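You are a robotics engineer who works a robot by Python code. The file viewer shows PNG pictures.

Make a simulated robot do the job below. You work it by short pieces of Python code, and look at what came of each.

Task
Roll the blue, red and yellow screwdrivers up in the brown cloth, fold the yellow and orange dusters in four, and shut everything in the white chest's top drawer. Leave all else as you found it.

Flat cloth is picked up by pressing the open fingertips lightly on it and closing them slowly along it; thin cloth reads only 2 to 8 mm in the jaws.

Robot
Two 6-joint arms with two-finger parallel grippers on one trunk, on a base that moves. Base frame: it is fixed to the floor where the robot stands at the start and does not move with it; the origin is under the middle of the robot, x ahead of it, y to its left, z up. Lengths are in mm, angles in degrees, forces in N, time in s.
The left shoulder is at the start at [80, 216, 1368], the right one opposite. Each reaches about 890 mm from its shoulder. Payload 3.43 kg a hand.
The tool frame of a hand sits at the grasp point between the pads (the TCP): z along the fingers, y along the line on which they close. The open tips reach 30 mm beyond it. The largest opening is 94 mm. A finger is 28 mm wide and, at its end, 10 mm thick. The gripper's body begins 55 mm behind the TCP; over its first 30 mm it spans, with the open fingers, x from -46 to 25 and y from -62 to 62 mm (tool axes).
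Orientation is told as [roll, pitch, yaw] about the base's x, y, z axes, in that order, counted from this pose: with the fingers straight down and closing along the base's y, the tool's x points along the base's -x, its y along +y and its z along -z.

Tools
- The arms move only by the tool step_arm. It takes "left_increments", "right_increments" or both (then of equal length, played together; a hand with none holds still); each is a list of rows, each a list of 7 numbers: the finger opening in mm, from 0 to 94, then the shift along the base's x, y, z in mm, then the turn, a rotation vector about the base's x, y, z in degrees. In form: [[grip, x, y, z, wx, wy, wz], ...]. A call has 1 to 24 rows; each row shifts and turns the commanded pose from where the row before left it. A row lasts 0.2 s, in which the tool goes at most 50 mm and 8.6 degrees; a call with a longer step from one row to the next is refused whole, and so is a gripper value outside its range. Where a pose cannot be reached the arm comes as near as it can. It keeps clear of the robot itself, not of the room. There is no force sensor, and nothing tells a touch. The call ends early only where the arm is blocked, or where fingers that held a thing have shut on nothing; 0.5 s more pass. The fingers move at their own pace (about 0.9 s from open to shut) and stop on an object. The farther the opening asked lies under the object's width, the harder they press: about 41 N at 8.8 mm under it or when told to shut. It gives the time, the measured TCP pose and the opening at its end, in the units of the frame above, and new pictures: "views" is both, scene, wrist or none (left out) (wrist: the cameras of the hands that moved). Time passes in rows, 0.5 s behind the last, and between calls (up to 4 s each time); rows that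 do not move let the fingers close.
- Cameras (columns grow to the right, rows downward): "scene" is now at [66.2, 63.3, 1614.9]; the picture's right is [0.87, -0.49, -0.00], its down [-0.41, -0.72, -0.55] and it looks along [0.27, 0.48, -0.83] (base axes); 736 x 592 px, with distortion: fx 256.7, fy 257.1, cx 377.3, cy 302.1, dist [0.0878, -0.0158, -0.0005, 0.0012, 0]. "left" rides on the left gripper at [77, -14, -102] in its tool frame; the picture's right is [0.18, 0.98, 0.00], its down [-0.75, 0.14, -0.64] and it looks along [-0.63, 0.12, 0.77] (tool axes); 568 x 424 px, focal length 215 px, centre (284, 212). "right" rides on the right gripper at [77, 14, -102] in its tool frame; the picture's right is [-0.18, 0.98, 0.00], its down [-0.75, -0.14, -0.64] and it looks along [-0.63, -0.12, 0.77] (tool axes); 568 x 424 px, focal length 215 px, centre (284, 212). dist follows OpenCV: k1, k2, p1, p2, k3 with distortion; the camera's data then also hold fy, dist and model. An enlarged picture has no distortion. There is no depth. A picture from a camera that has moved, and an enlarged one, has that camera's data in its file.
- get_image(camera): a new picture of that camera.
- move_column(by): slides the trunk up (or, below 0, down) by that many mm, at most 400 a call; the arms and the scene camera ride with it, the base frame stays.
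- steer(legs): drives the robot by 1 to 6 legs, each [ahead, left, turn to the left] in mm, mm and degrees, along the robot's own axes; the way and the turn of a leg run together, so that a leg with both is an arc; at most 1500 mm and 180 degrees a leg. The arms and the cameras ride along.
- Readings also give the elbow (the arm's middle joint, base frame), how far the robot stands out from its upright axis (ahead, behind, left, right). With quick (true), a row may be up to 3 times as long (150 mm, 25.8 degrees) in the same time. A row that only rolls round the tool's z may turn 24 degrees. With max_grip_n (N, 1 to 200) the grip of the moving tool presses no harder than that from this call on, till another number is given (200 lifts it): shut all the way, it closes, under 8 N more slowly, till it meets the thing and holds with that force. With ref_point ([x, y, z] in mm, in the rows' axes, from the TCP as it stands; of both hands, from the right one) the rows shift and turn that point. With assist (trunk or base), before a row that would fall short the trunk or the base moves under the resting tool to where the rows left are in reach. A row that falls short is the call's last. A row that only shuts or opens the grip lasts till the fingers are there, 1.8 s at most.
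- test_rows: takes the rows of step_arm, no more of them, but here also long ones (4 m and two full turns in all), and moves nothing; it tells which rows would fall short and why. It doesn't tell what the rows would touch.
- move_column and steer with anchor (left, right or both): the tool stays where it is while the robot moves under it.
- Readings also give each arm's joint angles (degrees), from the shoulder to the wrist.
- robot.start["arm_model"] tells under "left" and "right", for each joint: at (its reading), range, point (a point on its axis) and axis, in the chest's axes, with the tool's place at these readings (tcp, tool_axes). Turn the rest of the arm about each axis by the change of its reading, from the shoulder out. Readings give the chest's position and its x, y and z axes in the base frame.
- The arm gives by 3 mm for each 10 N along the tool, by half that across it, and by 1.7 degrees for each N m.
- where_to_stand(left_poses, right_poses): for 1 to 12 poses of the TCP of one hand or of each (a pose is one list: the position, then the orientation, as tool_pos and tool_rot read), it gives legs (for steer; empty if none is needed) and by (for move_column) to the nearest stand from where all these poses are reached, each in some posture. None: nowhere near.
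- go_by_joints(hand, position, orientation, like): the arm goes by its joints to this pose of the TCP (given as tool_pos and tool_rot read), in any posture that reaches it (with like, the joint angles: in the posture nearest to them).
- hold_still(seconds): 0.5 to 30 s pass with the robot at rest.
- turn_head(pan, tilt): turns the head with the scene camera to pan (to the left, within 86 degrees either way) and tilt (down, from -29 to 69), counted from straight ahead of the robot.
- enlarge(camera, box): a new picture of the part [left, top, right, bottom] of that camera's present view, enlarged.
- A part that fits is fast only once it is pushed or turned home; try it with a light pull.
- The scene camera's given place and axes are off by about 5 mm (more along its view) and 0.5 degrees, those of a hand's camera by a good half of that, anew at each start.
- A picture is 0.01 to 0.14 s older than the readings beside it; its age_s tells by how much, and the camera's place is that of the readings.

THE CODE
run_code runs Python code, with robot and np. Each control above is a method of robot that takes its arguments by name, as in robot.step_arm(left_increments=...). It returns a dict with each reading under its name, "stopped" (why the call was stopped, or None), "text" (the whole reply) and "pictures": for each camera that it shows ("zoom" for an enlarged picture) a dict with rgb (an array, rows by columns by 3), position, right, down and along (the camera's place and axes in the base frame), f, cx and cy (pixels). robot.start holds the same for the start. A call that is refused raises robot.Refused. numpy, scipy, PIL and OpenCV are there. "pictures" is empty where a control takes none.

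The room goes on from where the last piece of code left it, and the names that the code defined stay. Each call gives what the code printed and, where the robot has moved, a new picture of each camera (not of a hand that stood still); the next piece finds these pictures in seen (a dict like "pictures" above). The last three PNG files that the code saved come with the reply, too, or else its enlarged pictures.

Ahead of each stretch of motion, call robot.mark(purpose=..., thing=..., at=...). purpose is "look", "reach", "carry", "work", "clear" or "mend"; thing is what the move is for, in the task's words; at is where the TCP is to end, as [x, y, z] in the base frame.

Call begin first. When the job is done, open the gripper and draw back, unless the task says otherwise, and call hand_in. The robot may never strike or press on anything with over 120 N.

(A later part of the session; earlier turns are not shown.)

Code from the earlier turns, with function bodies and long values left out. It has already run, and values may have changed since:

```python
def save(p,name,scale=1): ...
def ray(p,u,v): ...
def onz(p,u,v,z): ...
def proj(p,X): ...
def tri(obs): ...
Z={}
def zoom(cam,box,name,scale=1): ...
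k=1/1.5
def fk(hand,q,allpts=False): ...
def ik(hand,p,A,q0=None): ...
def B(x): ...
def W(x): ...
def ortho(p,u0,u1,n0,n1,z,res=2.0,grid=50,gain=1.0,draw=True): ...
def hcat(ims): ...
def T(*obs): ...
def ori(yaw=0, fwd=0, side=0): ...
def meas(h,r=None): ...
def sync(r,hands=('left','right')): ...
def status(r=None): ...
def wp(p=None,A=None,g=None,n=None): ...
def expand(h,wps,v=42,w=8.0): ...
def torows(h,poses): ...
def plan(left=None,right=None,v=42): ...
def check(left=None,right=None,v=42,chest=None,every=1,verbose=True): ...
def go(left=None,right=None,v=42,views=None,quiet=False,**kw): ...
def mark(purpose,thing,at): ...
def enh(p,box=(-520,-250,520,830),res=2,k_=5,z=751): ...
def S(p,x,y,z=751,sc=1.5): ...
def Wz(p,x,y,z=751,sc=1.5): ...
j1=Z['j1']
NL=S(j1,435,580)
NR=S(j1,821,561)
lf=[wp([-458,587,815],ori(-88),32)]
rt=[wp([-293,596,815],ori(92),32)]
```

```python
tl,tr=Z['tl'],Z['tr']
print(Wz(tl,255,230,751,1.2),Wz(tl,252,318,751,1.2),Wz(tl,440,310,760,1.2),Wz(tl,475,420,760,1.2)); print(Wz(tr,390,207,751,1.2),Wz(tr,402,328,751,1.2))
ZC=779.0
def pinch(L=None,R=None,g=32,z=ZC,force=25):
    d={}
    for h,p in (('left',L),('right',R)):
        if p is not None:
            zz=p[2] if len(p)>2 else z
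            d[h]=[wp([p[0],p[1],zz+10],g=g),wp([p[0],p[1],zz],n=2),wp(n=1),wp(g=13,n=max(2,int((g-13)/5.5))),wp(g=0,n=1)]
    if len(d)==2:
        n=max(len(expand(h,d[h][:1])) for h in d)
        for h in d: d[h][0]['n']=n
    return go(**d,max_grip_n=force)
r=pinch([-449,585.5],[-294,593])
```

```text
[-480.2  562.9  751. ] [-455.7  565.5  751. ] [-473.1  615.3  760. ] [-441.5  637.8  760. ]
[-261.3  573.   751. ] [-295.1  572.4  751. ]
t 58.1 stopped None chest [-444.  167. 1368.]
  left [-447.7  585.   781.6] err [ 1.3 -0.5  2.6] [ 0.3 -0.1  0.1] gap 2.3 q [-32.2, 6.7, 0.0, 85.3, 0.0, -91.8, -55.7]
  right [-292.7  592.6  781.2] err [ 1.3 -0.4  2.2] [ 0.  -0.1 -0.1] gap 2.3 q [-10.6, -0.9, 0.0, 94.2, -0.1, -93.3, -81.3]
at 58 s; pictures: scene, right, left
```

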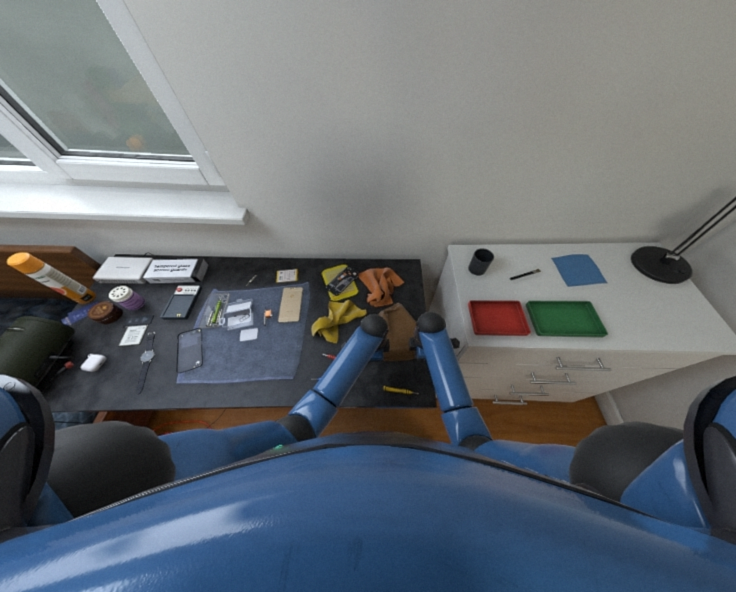

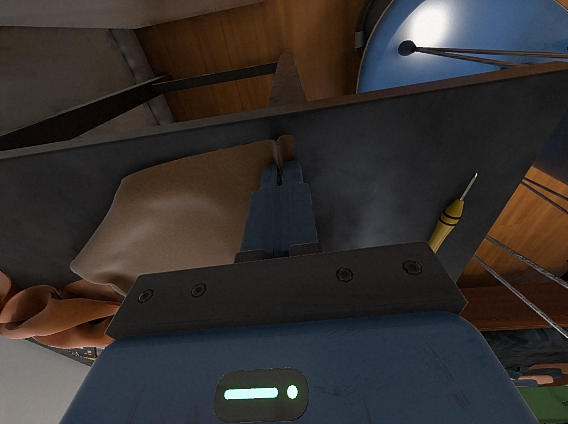

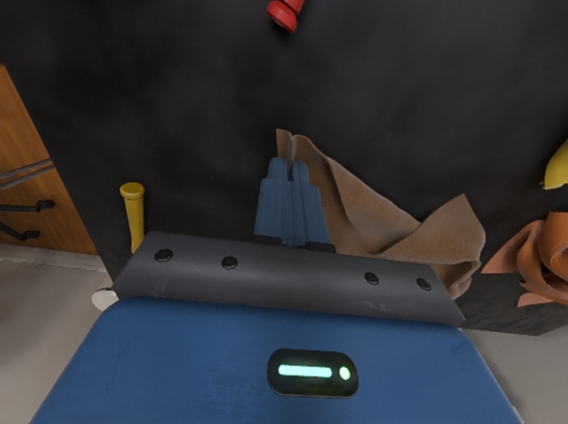

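```python
def tipwp(u,n,h,yaw,fwd=0,side=0,g=None,k=None):
    A=ori(yaw,fwd,side); return wp(np.array([u,n,750.+h])-30*A[:,2],A,g,k)
path=[(592,45,4,2),(625,125,20,3),(690,200,36,3),(745,240,42,3)]
lf=[tipwp(-452,n_,h_,-90,f_,k=k_) for n_,h_,f_,k_ in path]
rt=[tipwp(-297,n_+2,h_,90,f_,k=k_) for n_,h_,f_,k_ in path]
mark('mend','the brown cloth',rt[-1]['p'])
if check(left=lf,right=rt): r=go(left=lf,right=rt)
zoom('scene',[320,260,450,400],'t',1.5)
```

```text
left 11 rows; bad [] min [-35.   3.   0.  90. -20. -97. -64.] max [-31.  12.   0. 114.  -1. -86. -57.] maxstep 6.0
right 11 rows; bad [] min [-13.  -6.   0.  99.  -8. -97. -81.] max [-11.   5.   0. 124.  -0. -84. -78.] maxstep 6.0
t 60.9 stopped None chest [-444.  169. 1368.]
  left [-451.2  724.5 1012.1] err [ 0.8 -0.4 -0.2] [0.1 0.  0.1] gap 2.3 q [-31.7, 12.0, 0.0, 111.2, -20.7, -85.9, -63.8]
  right [-295.5  726.1 1012.2] err [ 1.5 -0.8 -0.1] [0.1 0.  0.1] gap 2.3 q [-11.1, 4.7, 0.0, 120.9, -7.4, -84.1, -81.0]
at 61 s; pictures: scene, right, left, t.png
```

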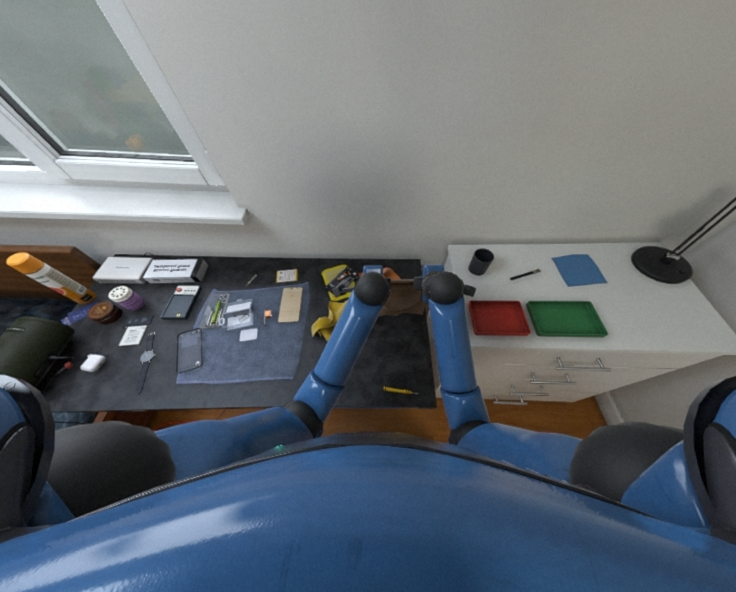

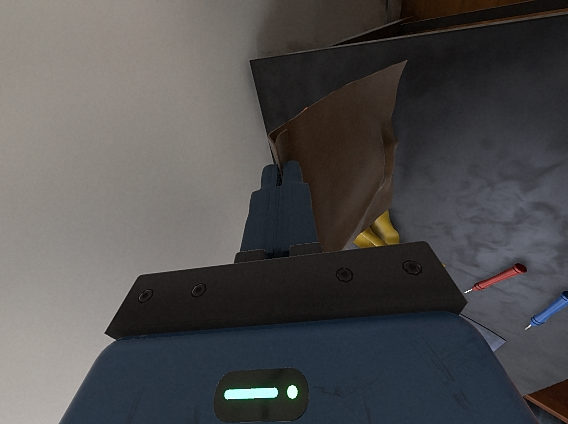

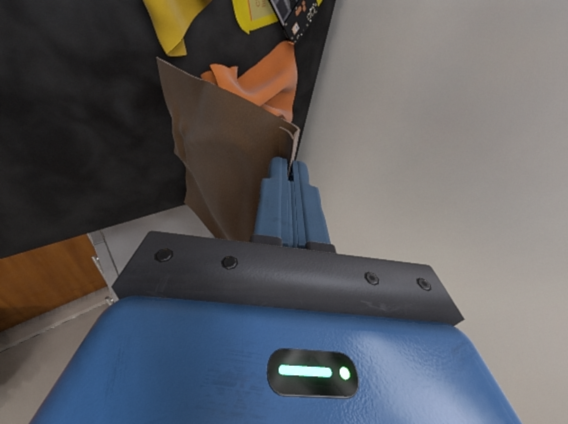

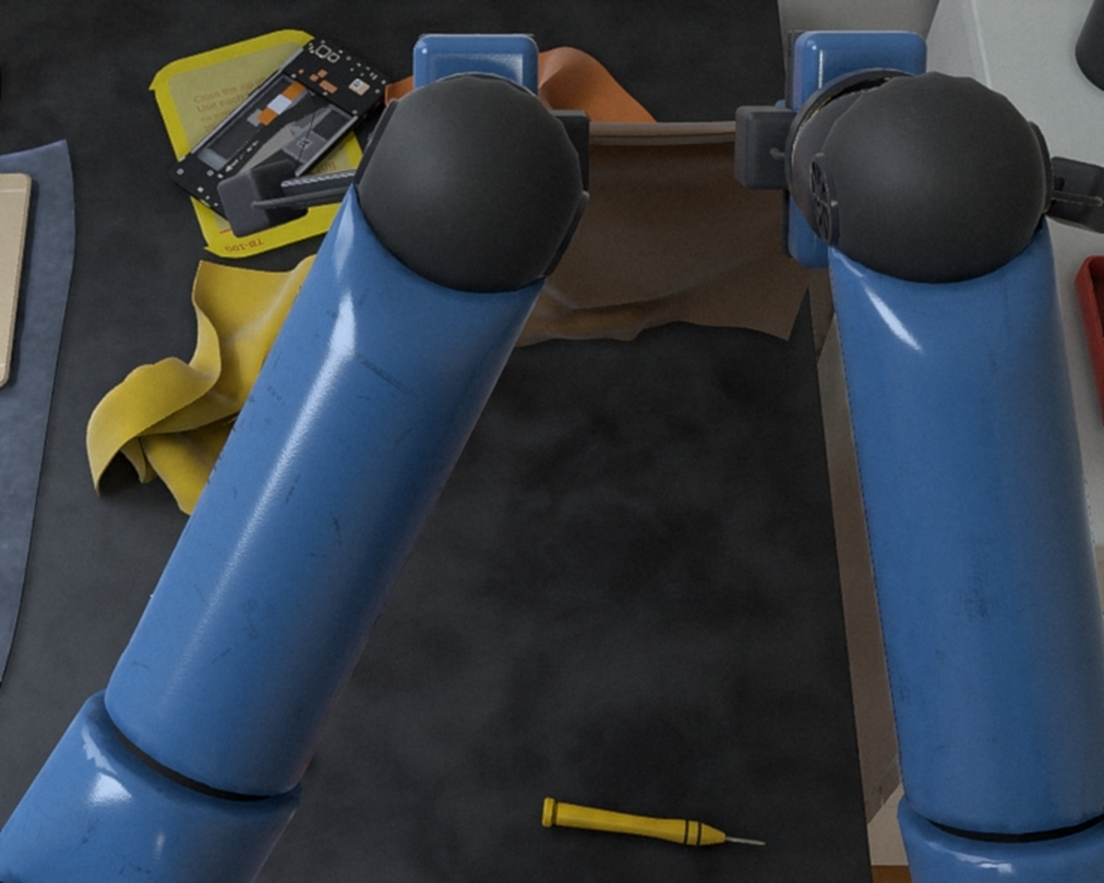

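```python
print(T((Z['t'],788*k,341*k),(seen['right'],406,60)))
for z in (765,775,785): print(Wz(seen['left'],157,57,z,1))
zoom('right',[250,40,450,260],'tr',2)
```

```text
(array([-272.1,  756.6,  749.6]), [2.1, 2.1])
[-481.2  743.9  765. ]
[-482.7  740.7  775. ]
[-484.2  737.6  785. ]
at 65 s; pictures: tr.png
```

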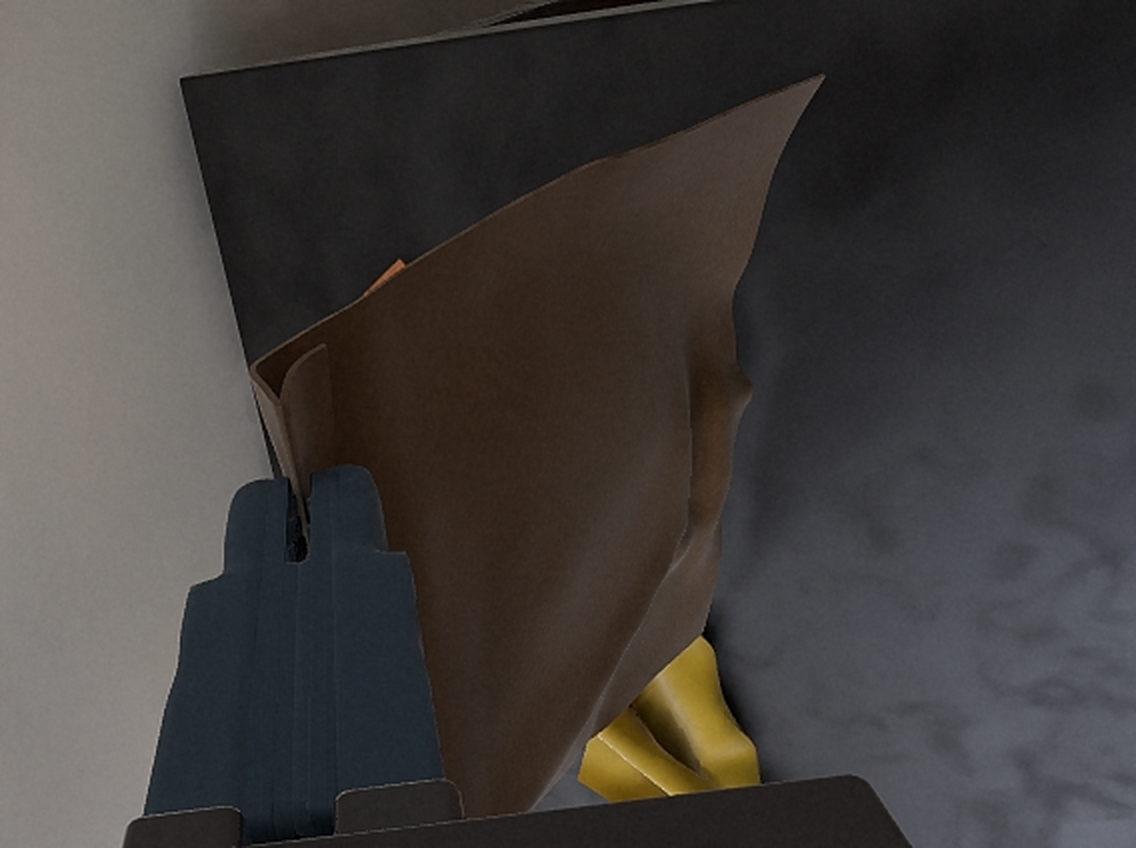

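```python
path=[(762,232,40,1),(722,200,36,2),(632,112,20,4),(570,35,6,3),(549,5,0,2)]
lf=[tipwp(-454,n_,h_,-90,f_,k=k_) for n_,h_,f_,k_ in path]
rt=[tipwp(-299,n_,h_,90,f_,k=k_) for n_,h_,f_,k_ in path]
mark('mend','the brown cloth',rt[-1]['p'])
if check(left=lf,right=rt): r=go(left=lf,right=rt)
zoom('scene',[320,270,450,415],'t',1.5)
```

```text
left 12 rows; bad [] min [-35.   1.   0.  92. -19. -94. -65.] max [-30.  15.   0. 109.   0. -86. -56.] maxstep 4.0
right 12 rows; bad [] min [-13.  -8.   0. 102.  -7. -94. -81.] max [-11.   8.   0. 119.  -0. -85. -77.] maxstep 4.0
t 68.7 stopped None chest [-444.  169. 1368.]
  left [-453.   548.8  784.7] err [ 1.  -0.2 -0.3] [-0.   0.1  0.2] gap 2.3 q [-34.6, 1.3, 0.0, 92.4, -0.1, -93.7, -55.2]
  right [-297.   548.6  784.7] err [ 2.  -0.4 -0.3] [-0.1 -0.1  0.1] gap 2.3 q [-12.9, -7.6, 0.0, 101.8, -0.1, -94.3, -77.1]
at 69 s; pictures: scene, right, left, t.png
```

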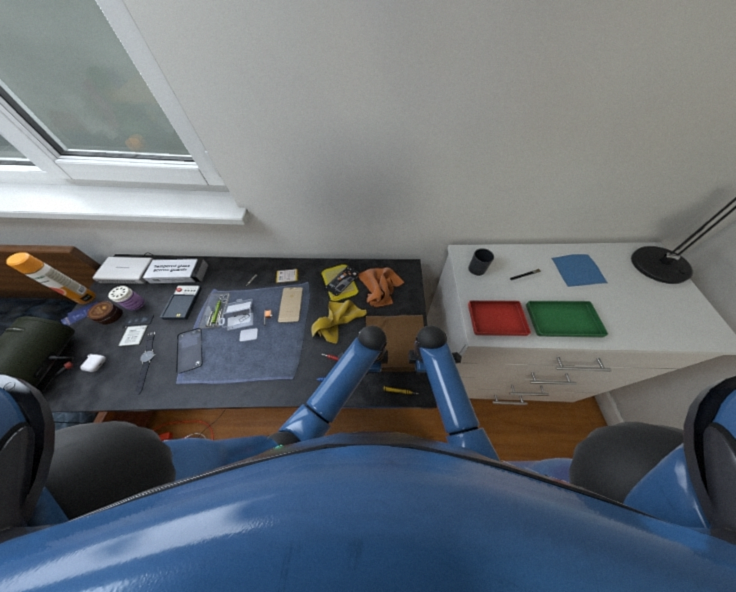

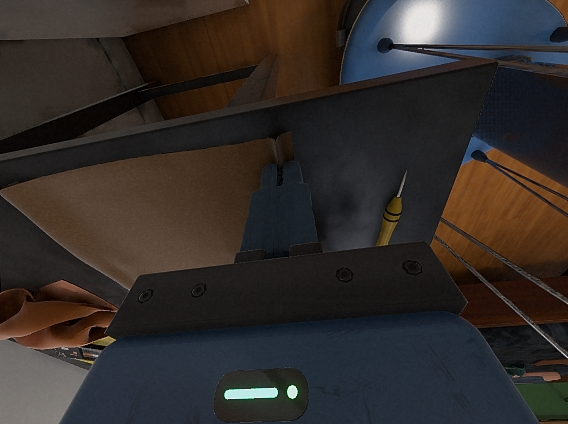

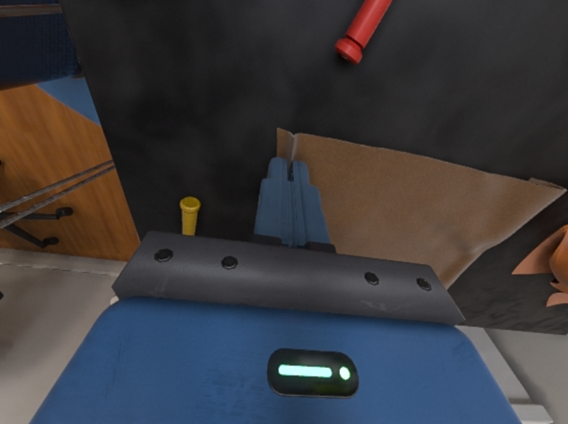

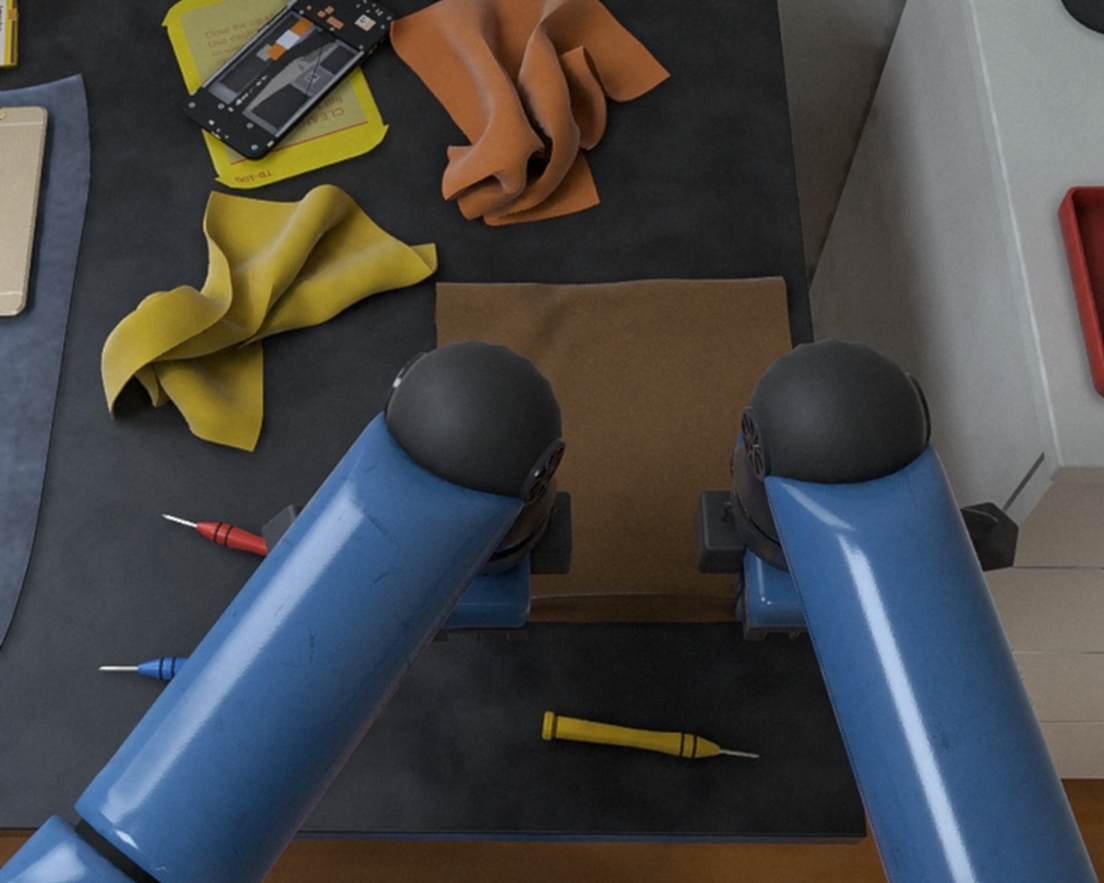

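```python
print(S(Z['t'],437,283),S(Z['t'],783,277))
zoom('left',[448,150,568,290],'tl',1.6);zoom('right',[0,150,140,320],'tr',1.6)
```

```text
[-483.6  749.5  751. ] [-268.3  754.2  751. ]
at 74 s; pictures: tl.png, tr.png
```

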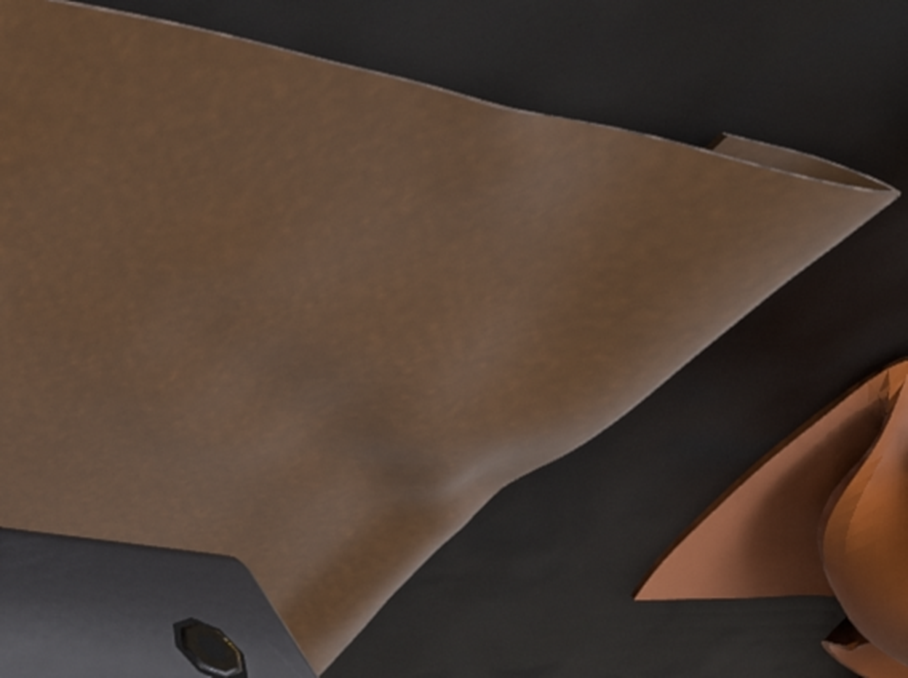

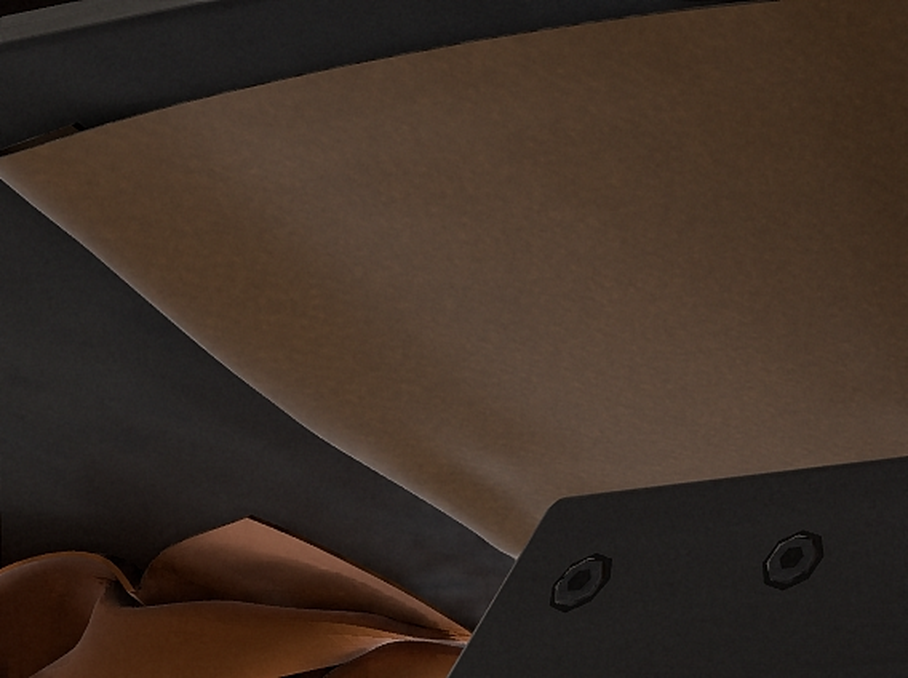

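```python
mark('clear','the brown cloth',[-454,535,820])
def rel(u): return [wp([u,548,780.5],n=1),wp([u,547,780.5],g=6,n=1),wp([u,534,780.5],g=32,n=3),wp(n=1),wp([u,532,820],n=2)]
r=go(left=rel(-454),right=rel(-299))
# yellow from the scene picture
yc=S(j1,543,725,757);yt=S(j1,759,756,757);dy=(yt-yc)/np.linalg.norm(yt-yc);gy=yc+47*dy;yawY=np.degrees(np.arctan2(dy[0],-dy[1]));print(yc,yt,gy,yawY)
mark('reach','the blue and yellow screwdrivers',[gy[0],gy[1],782])
lf=[wp([-590,512,815],ori(-90),30,n=4)]
rt=[wp([gy[0]+6,gy[1],815],ori(yawY),26,n=4)]
r=go(left=lf,right=rt)
zoom('left',[170,40,410,220],'tl',1.2);zoom('right',[170,40,410,220],'tr',1.2);zoom('scene',[320,270,450,415],'t',1.5)
```

```text
t 75.7 stopped None chest [-444.  169. 1368.]
  left [-453.1  531.2  820. ] err [ 0.9 -0.8  0. ] [ 0.  -0.  -0.1] gap 32.5 q [-36.2, -1.0, 0.0, 101.3, 0.0, -100.3, -54.0]
  right [-297.1  531.2  820.2] err [ 1.9 -0.8  0.2] [ 0.1 -0.1  0.1] gap 32.3 q [-13.7, -10.4, 0.0, 110.7, -0.2, -100.3, -76.3]
[-420.6  480.2  757. ] [-308.   464.6  757. ] [-374.1  473.7  757. ] 82.11936582756864
t 77.2 stopped None chest [-444.  169. 1368.]
  left [-589.1  511.7  815.3] err [ 0.9 -0.3  0.3] [-0.2 -0.1 -0.1] gap 29.4 q [-15.0, -13.2, 0.0, 112.3, 0.1, -99.3, -75.2]
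  right [-365.8  473.4  815.3] err [ 2.3 -0.3  0.3] [-0.3  0.1  0.1] gap 26.2 q [-31.3, -14.6, 0.0, 113.6, 0.2, -99.1, -50.8]
at 77 s; pictures: scene, right, left, tl.png, tr.png, t.png
```

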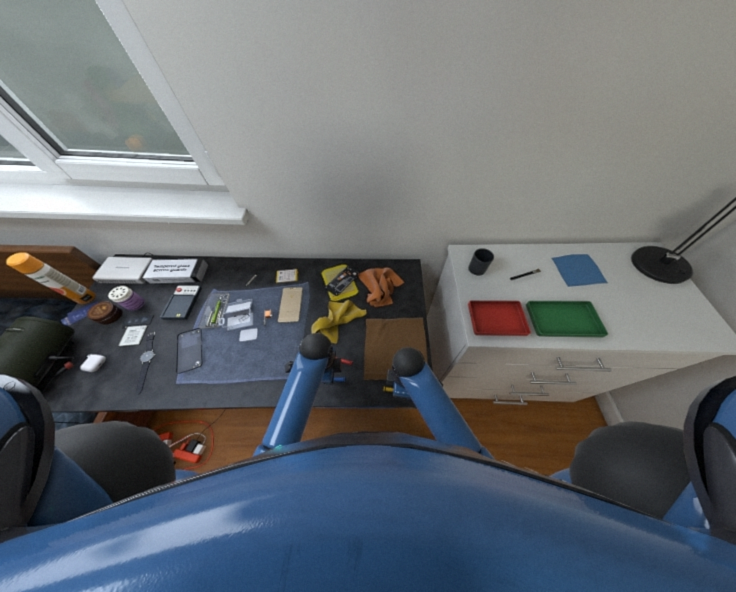

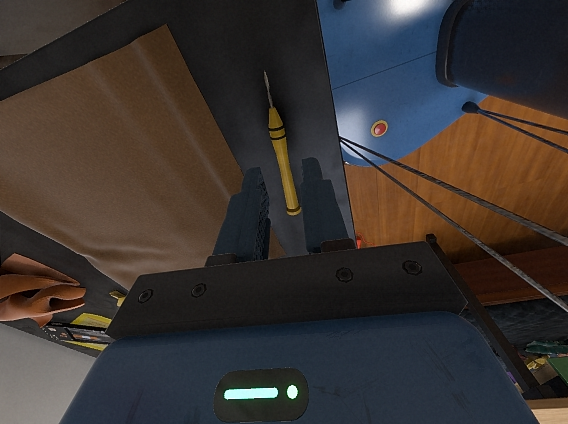

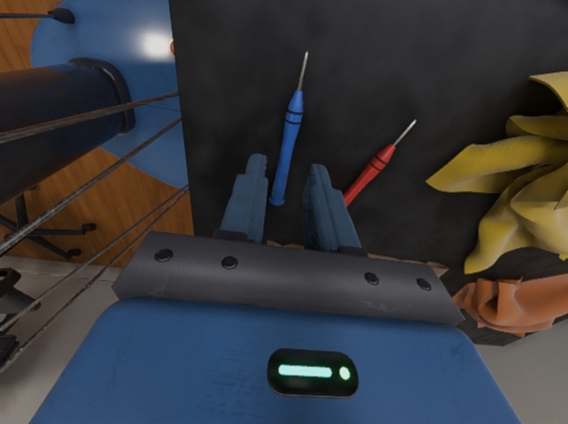

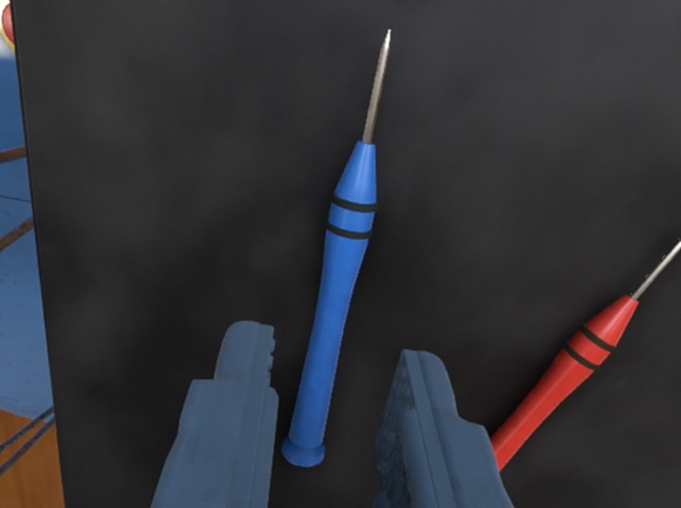

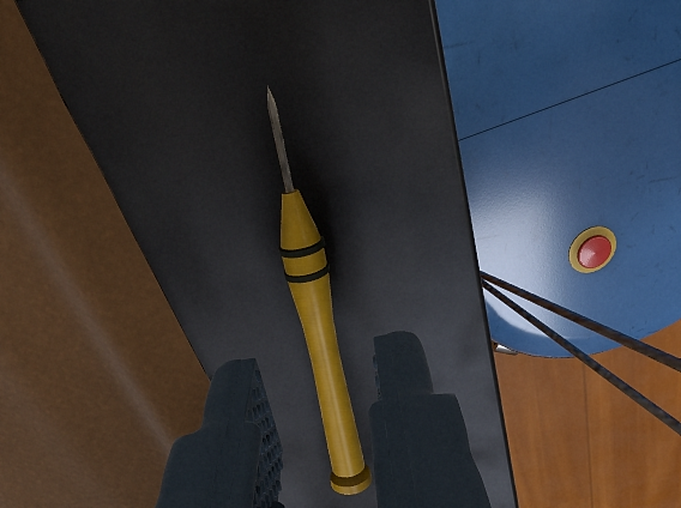

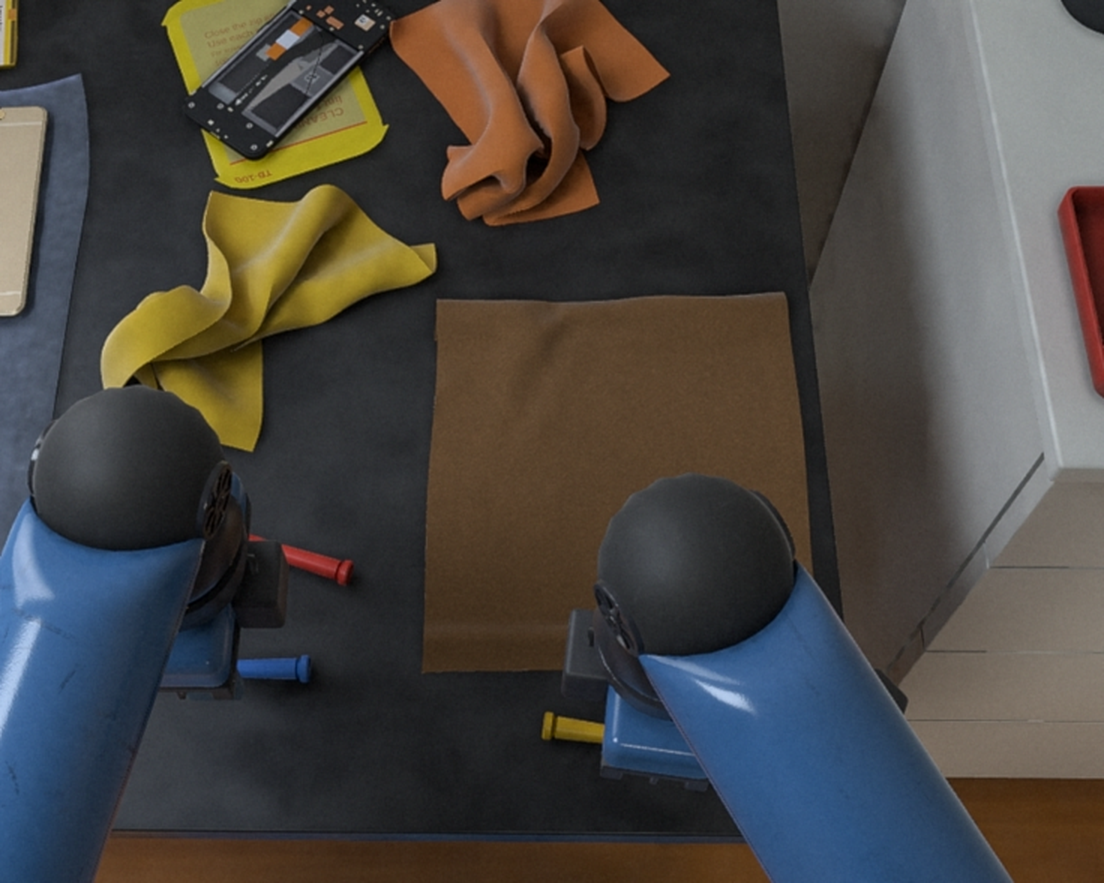

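```python
def sd(p,tipxy,capxy,sc):
    tip=Wz(p,*tipxy,757,sc);cap=Wz(p,*capxy,757,sc);d_=(tip-cap)/np.linalg.norm(tip-cap)
    g=cap+47*d_; y=np.degrees(np.arctan2(d_[0],-d_[1])); print(tip,cap,np.linalg.norm(tip-cap).round(1),g,round(y,1)); return g,y
gb,yb=sd(Z['tl'],(389,30),(303,457),1.2); gy,yy=sd(Z['tr'],(268,85),(352,485),1.2)
print('cloth',S(Z['t'],423,671),S(Z['t'],437,299),S(Z['t'],785,292),Wz(seen['right'],166,24,751,1))
def pk(g,y,du=0): return [wp([g[0]+du,g[1],795],ori(y),n=1),wp([g[0]+du,g[1],782.5],n=2),wp(g=0,n=1)]
r=go(left=pk(gb,yb,-1),right=pk(gy,yy,-2),max_grip_n=20)
assert r['left_finger_gap']>6 and r['right_finger_gap']>6
mark('carry','the blue screwdriver',[-366,607,783])
lf=[wp([-580,518,812],n=1),wp([-480,575,825],ori(-90),n=3),wp([-380,605,808],n=3),wp([-366,607,795],n=1),wp([-366,607,783.5],n=2)]
rt=[wp([-368,473,815],n=1),wp([-240,500,835],ori(90),n=3)]
if check(left=lf,right=rt): r=go(left=lf,right=rt)
```

```text
[-660.9  512.3  757. ] [-545.7  512.6  757. ] 115.2 [-592.7  512.5  757. ] -89.8
[-305.   465.2  757. ] [-421.   480.6  757. ] 117.1 [-374.4  474.4  757. ] 82.4
cloth [-484.9  510.2  751. ] [-483.   738.3  751. ] [-267.9  743.6  751. ] [-266.7  511.4  751. ]
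t 79.5 stopped None chest [-444.  169. 1368.]
  left [-593.1  512.2  782.4] err [ 0.6 -0.3 -0.1] [-0.2 -0.  -0.2] gap 9.1 q [-14.2, -13.2, 0.0, 106.4, 0.1, -93.4, -75.9]
  right [-374.1  474.3  783. ] err [ 2.3 -0.1  0.5] [-0.3  0.1 -0.2] gap 9.1 q [-32.6, -13.8, 0.0, 107.0, 0.3, -93.4, -49.5]
left 10 rows; bad [] min [ -39.  -12.    0.   70.    0. -101.  -73.] max [-16.  18.   0. 111.   0. -88. -51.] maxstep 8.0
right 10 rows; bad [] min [ -32.  -17.    0.  113.   -0. -102.  -87.] max [ -3. -15.   0. 118.   0. -99. -51.] maxstep 13.0
t 81.8 stopped None chest [-444.  169. 1368.]
  left [-365.1  606.9  783.4] err [ 0.9 -0.1 -0.1] [ 0.  0. -0.] gap 9.1 q [-39.5, 18.1, 0.0, 70.3, 0.0, -88.4, -50.5]
  right [-237.6  499.4  835.5] err [ 2.4 -0.6  0.5] [-0.2 -0.1 -0.1] gap 9.1 q [-2.1, -16.4, 0.0, 118.6, -0.1, -102.4, -87.7]
at 82 s; pictures: scene, right, left
```

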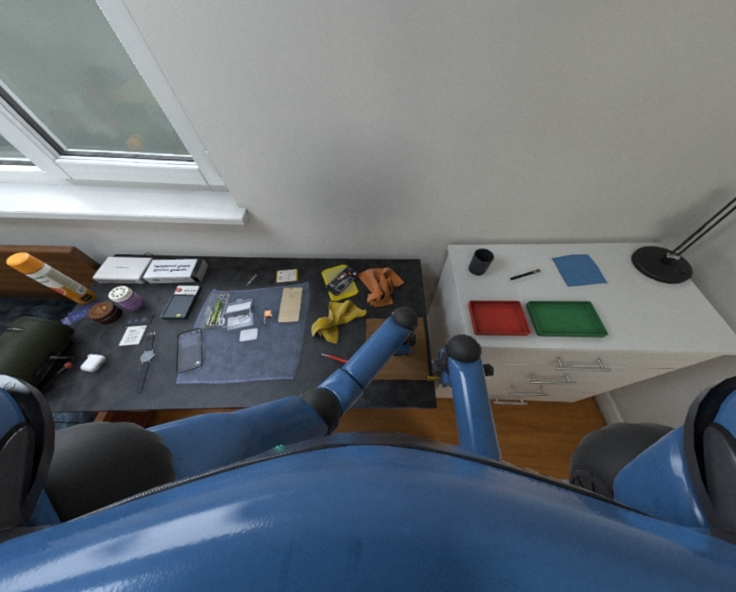

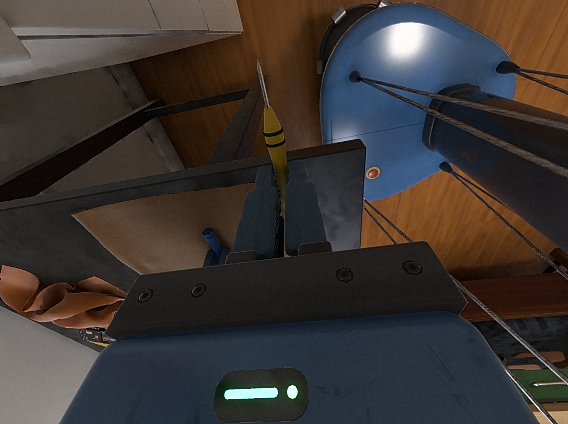

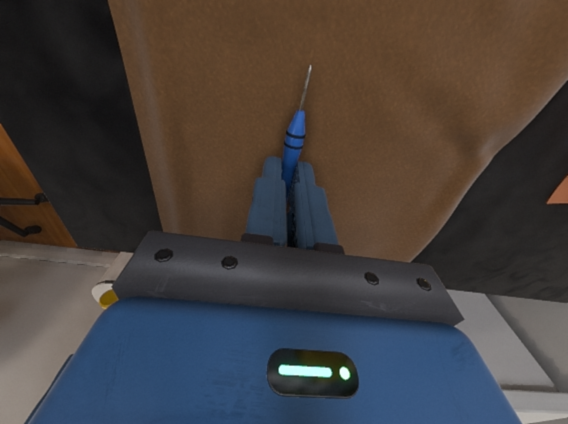

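```python
mark('carry','the yellow screwdriver',[-389,581,784])
lf=[wp(g=19,n=1),wp([-368,607,818],n=2),wp([-575,577,815],ori(-108),30,n=5),wp(n=2)]
rt=[wp(n=5),wp([-389,580,805],n=5)]
r=go(left=lf,right=rt)
zoom('left',[170,20,410,200],'tl',1.2);zoom('right',[150,40,390,220],'tr',1.2)
```

```text
t 85.2 stopped None chest [-444.  169. 1368.]
  left [-574.2  576.5  814.6] err [ 0.8 -0.5 -0.4] [0.  0.1 0.1] gap 31.2 q [-14.8, -2.8, 0.0, 102.3, -0.1, -99.4, -93.2]
  right [-387.2  579.6  805.6] err [ 1.8 -0.4  0.6] [-0.3 -0.1 -0.2] gap 9.1 q [-25.6, 1.7, 0.0, 95.7, 0.0, -97.7, -64.2]
at 85 s; pictures: scene, right, left, tl.png, tr.png
```

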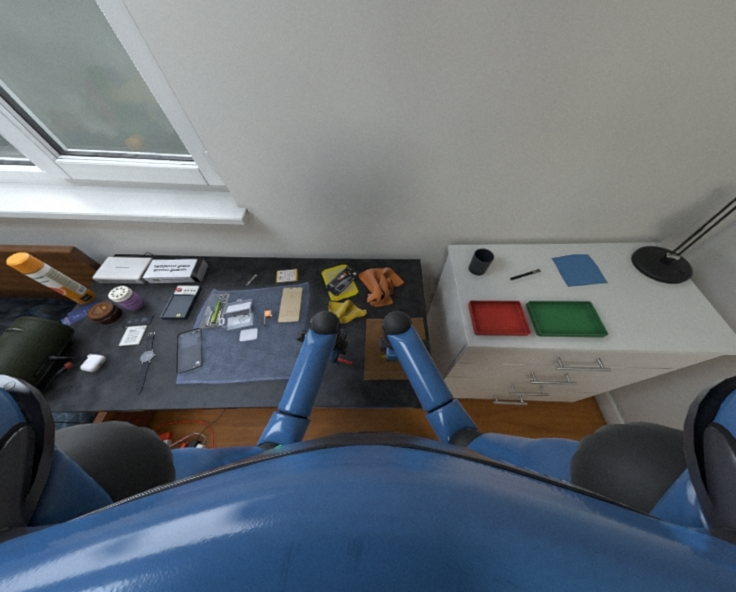

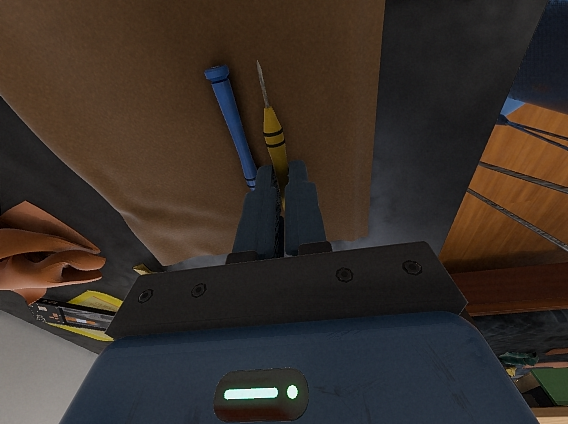

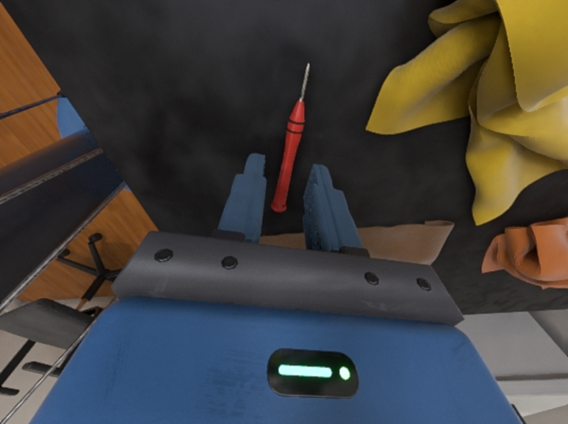

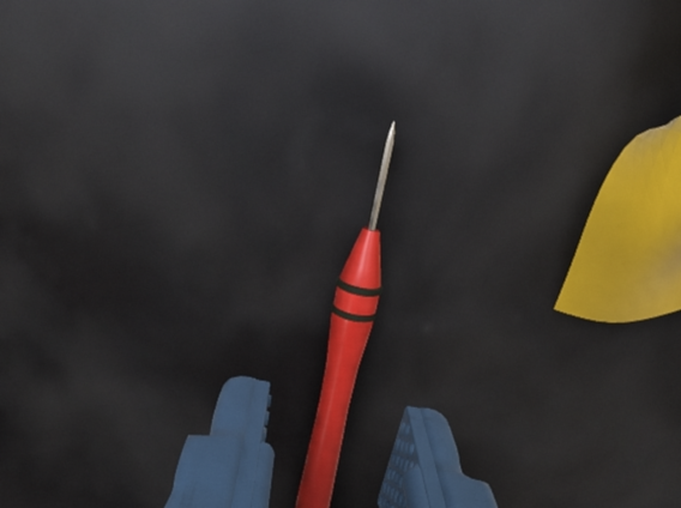

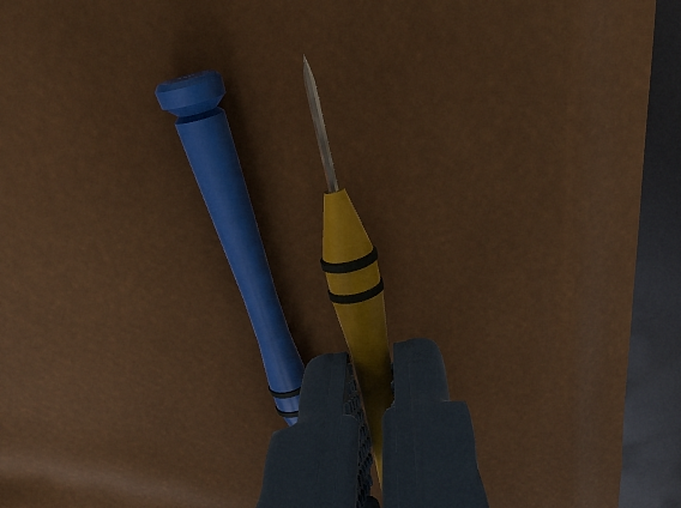

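```python
print('blue',Wz(Z['tr'],190,85,758,1.2),Wz(Z['tr'],290,400,758,1.2))
gr,yr=sd(seen['left'],(308.5,63),(278.5,208),1)
mark('reach','the red screwdriver',[gr[0],gr[1],782])
lf=pk(gr,yr,-1)
rt=[wp([-389,581,792],n=1),wp([-389,581,783.5],n=2),wp(g=16,n=1)]
r=go(left=lf,right=rt,max_grip_n=20)
assert r['left_finger_gap']>6
mark('carry','the red screwdriver',[-366,568,784])
rt=[wp([-387,581,818],n=2),wp([-235,545,830],g=32,n=4)]
lf=[wp([-565,575,812],n=2),wp([-480,560,818],ori(-95),n=3),wp([-368,554,803],ori(-90),n=3)]
r=go(left=lf,right=rt)
zoom('left',[170,20,410,200],'tl',1.5)
```

```text
blue [-319.5  605.8  758. ] [-396.2  606.7  758. ]
[-636.3  599.6  757. ] [-525.6  565.   757. ] 116.0 [-570.5  579.   757. ] -107.4
t 87.7 stopped None chest [-444.  169. 1368.]
  left [-571.1  578.4  782.8] err [ 0.4 -0.6  0.3] [-0.1  0.1 -0. ] gap 9.7 q [-15.2, -2.3, 0.0, 96.0, -0.1, -93.8, -92.3]
  right [-386.7  580.1  784.2] err [ 2.3 -0.9  0.7] [-0.3 -0.1 -0.2] gap 16.1 q [-25.5, 1.9, 0.0, 91.7, 0.0, -93.8, -64.3]
t 89.9 stopped None chest [-444.  169. 1368.]
  left [-367.7  552.8  803.5] err [ 0.3 -1.2  0.5] [ 0.  -0.1  0.1] gap 9.7 q [-43.9, 10.5, 0.0, 84.4, 0.0, -94.9, -46.1]
  right [-233.2  544.   830.6] err [ 1.8 -1.   0.6] [-0.1 -0.1 -0.1] gap 32.1 q [-0.9, -9.4, 0.0, 111.7, -0.1, -102.4, -88.9]
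at 90 s; pictures: scene, right, left, tl.png
```

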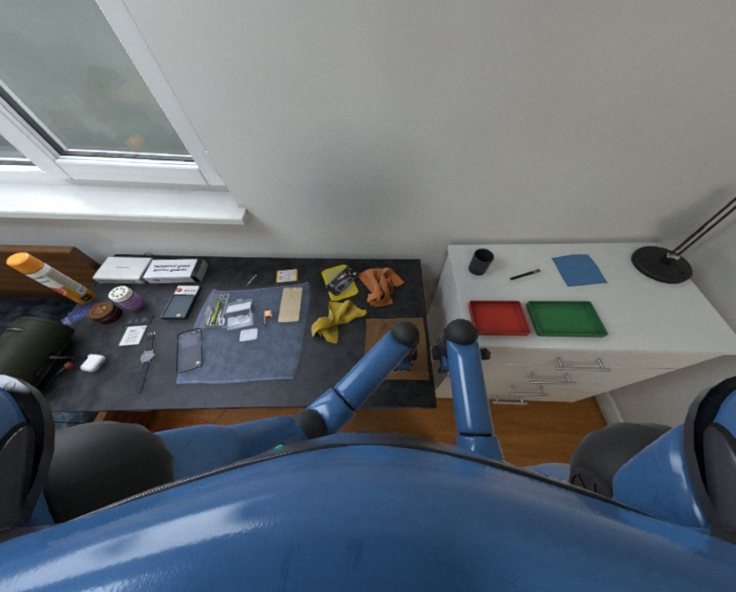

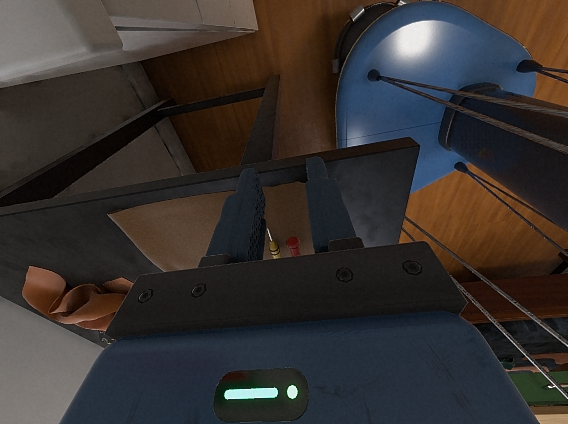

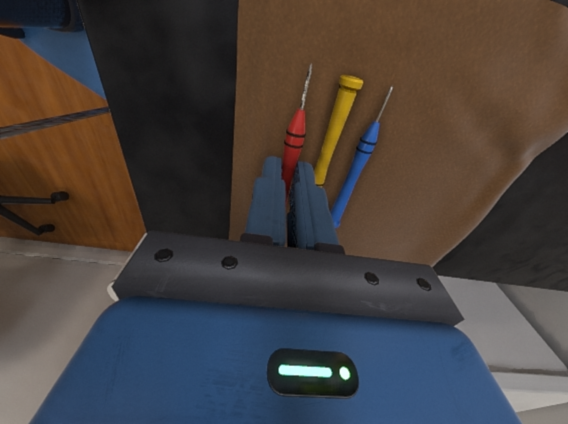

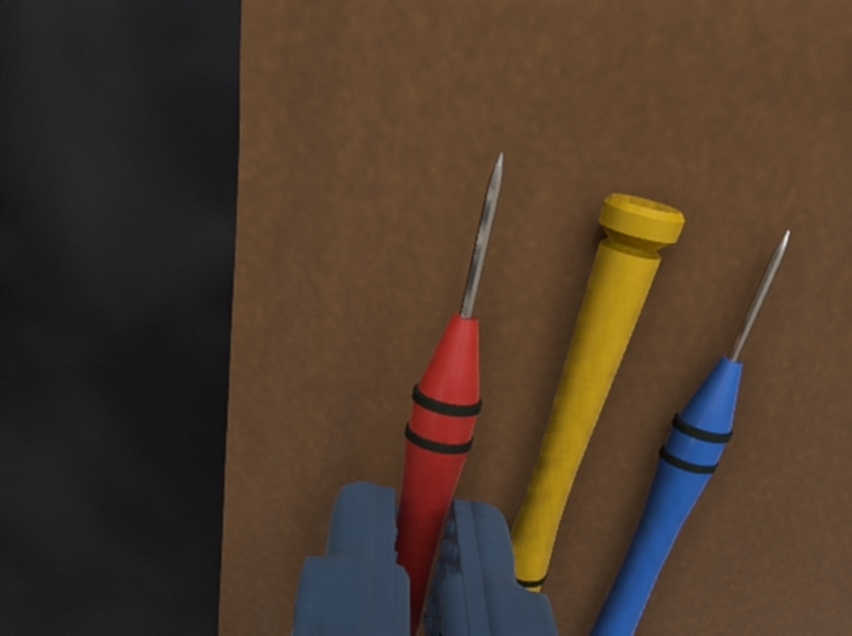

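```python
r=go(left=[wp([-367,556,792],n=1),wp([-367,557,784.5],n=1),wp([-367,571,784.3],n=4),wp(g=16,n=1),wp([-368,571,818],n=2)])
mark('reach','the brown cloth',[-452,532,779])
r=go(left=[wp([-452,532,812],g=32,n=3)],right=[wp([-303,533,812],g=32,n=3)])
zoom('scene',[345,310,445,410],'t',1.5)
```

```text
t 92.3 stopped None chest [-444.  169. 1368.]
  left [-368.   570.5  818.4] err [ 0.  -0.5  0.4] [ 0.  -0.2 -0. ] gap 15.6 q [-42.2, 12.5, 0.0, 84.4, 0.1, -96.8, -47.8]
  right [-233.   544.1  830.6] err [ 2.  -0.9  0.6] [-0.1 -0.1 -0.1] gap 32.1 q [-0.9, -9.4, 0.0, 111.7, -0.1, -102.4, -88.9]
t 93.5 stopped None chest [-444.  169. 1368.]
  left [-451.8  531.3  811.9] err [ 0.2 -0.7 -0.1] [-0.1 -0.1 -0. ] gap 32.1 q [-36.3, -0.9, 0.0, 99.7, 0.2, -98.8, -53.7]
  right [-300.4  532.1  812.3] err [ 2.6 -0.9  0.3] [-0.1 -0.2 -0.2] gap 32.1 q [-14.4, -10.0, 0.0, 109.0, -0.2, -99.1, -75.4]
at 94 s; pictures: scene, right, left, t.png
```

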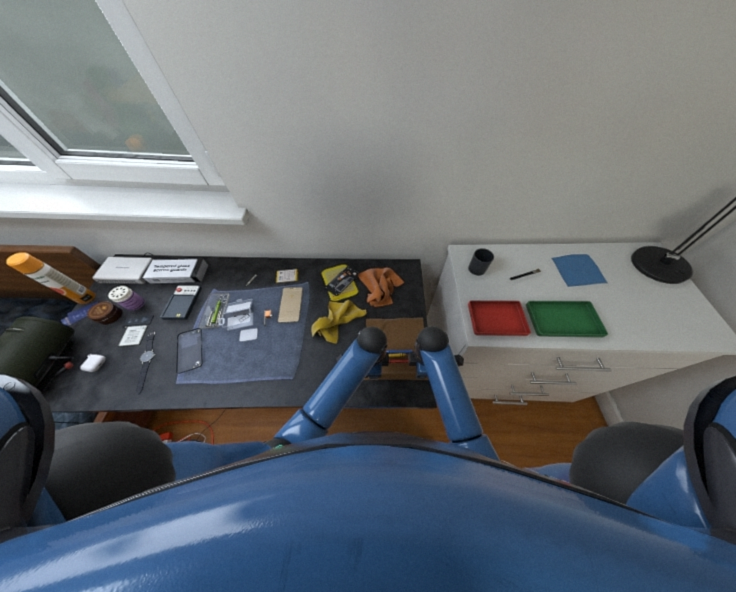

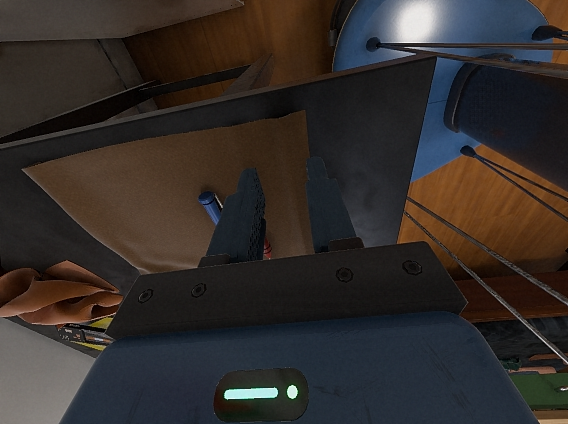

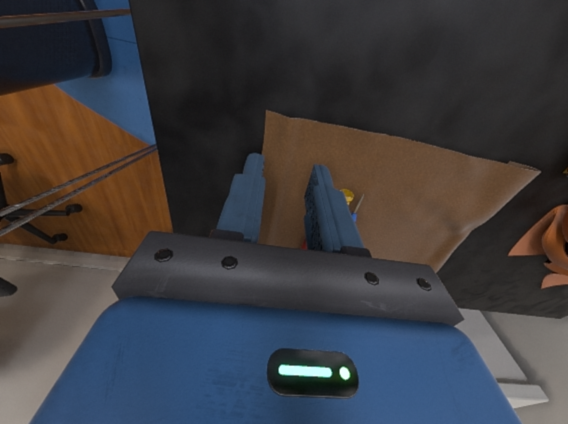

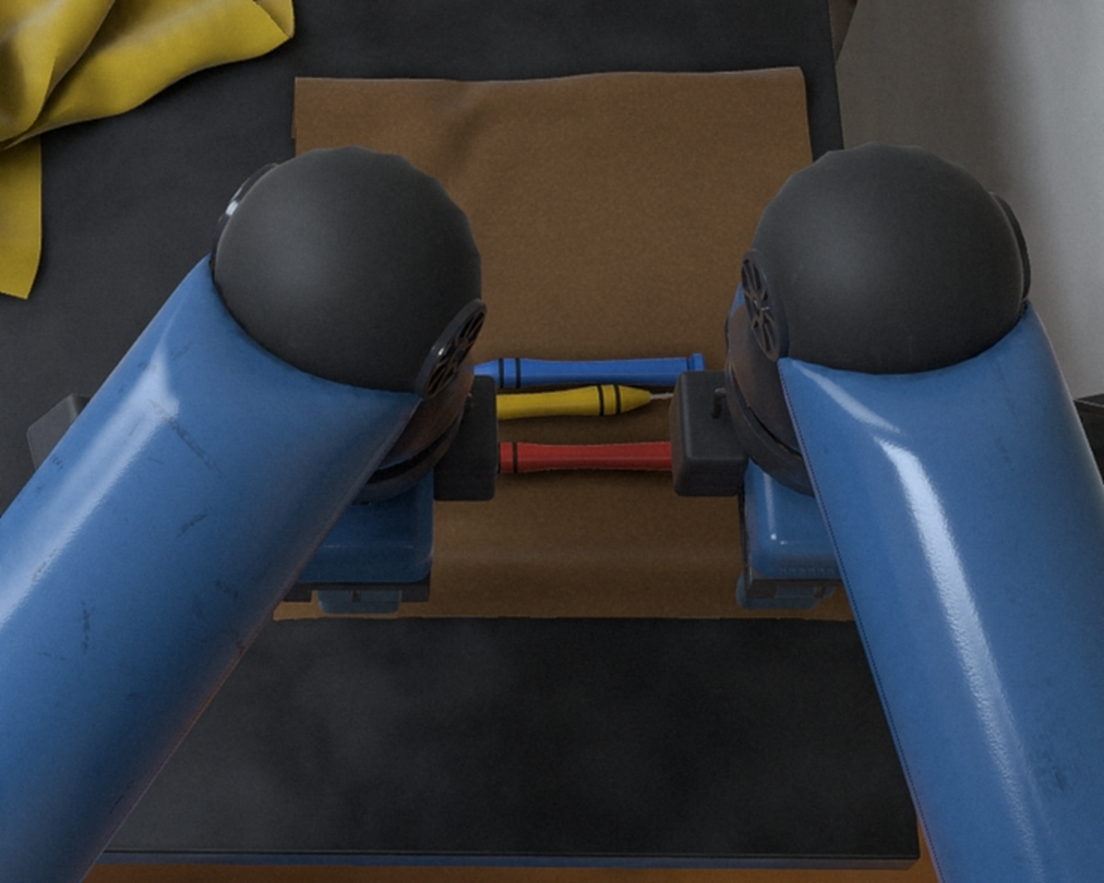

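```python
print(Wz(seen['left'],266,110,751,1),Wz(seen['right'],304,110,751,1))
r=pinch([-455,532],[-299,532],g=27)
assert r['left_finger_gap']>1 and r['right_finger_gap']>1
path=[(538,16,0,2),(555,27,-4,2),(573,25,-10,2),(588,17,-15,2)]
lf=[tipwp(-455,n_,h_,-90,f_,k=k_) for n_,h_,f_,k_ in path]
rt=[tipwp(-299,n_,h_,90,f_,k=k_) for n_,h_,f_,k_ in path]
mark('work','the brown cloth',rt[-1]['p'])
if check(left=lf,right=rt): r=go(left=lf,right=rt)
zoom('left',[200,90,400,240],'tl',1.5);zoom('right',[170,90,370,240],'tr',1.5);zoom('scene',[345,310,445,410],'t',1.5)
```

```text
[-485.4  511.9  751. ] [-267.4  510.7  751. ]
t 101.9 stopped None chest [-444.  168. 1368.]
  left [-454.6  531.6  781.6] err [ 0.4 -0.4  2.6] [ 0.2  0.  -0. ] gap 2.3 q [-36.0, -1.1, 0.0, 94.4, -0.1, -93.2, -54.1]
  right [-297.4  531.5  781.3] err [ 1.6 -0.5  2.3] [-0.1 -0.1 -0. ] gap 2.3 q [-13.7, -10.2, 0.0, 103.5, -0.1, -93.5, -76.3]
left 8 rows; bad [] min [ -36.   -1.    0.   75.    0. -104.  -62.] max [-27.  15.   0.  96.   7. -94. -55.] maxstep 5.0
right 8 rows; bad [] min [ -14.  -10.    0.   85.    0. -108.  -80.] max [-10.   8.   0. 105.   3. -94. -76.] maxstep 5.0
t 104.4 stopped None chest [-444.  170. 1368.]
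  left [-455.5  595.5  796. ] err [-0.5 -0.2  0. ] [ 0.1  0.1 -0. ] gap 2.3 q [-27.2, 15.2, 0.0, 75.5, 6.8, -103.9, -62.0]
  right [-296.8  596.   796.3] err [2.2 0.3 0.3] [0.  0.1 0. ] gap 2.3 q [-9.6, 7.9, 0.0, 85.3, 2.7, -107.9, -79.9]
at 106 s; pictures: scene, right, left, tl.png, tr.png, t.png
```

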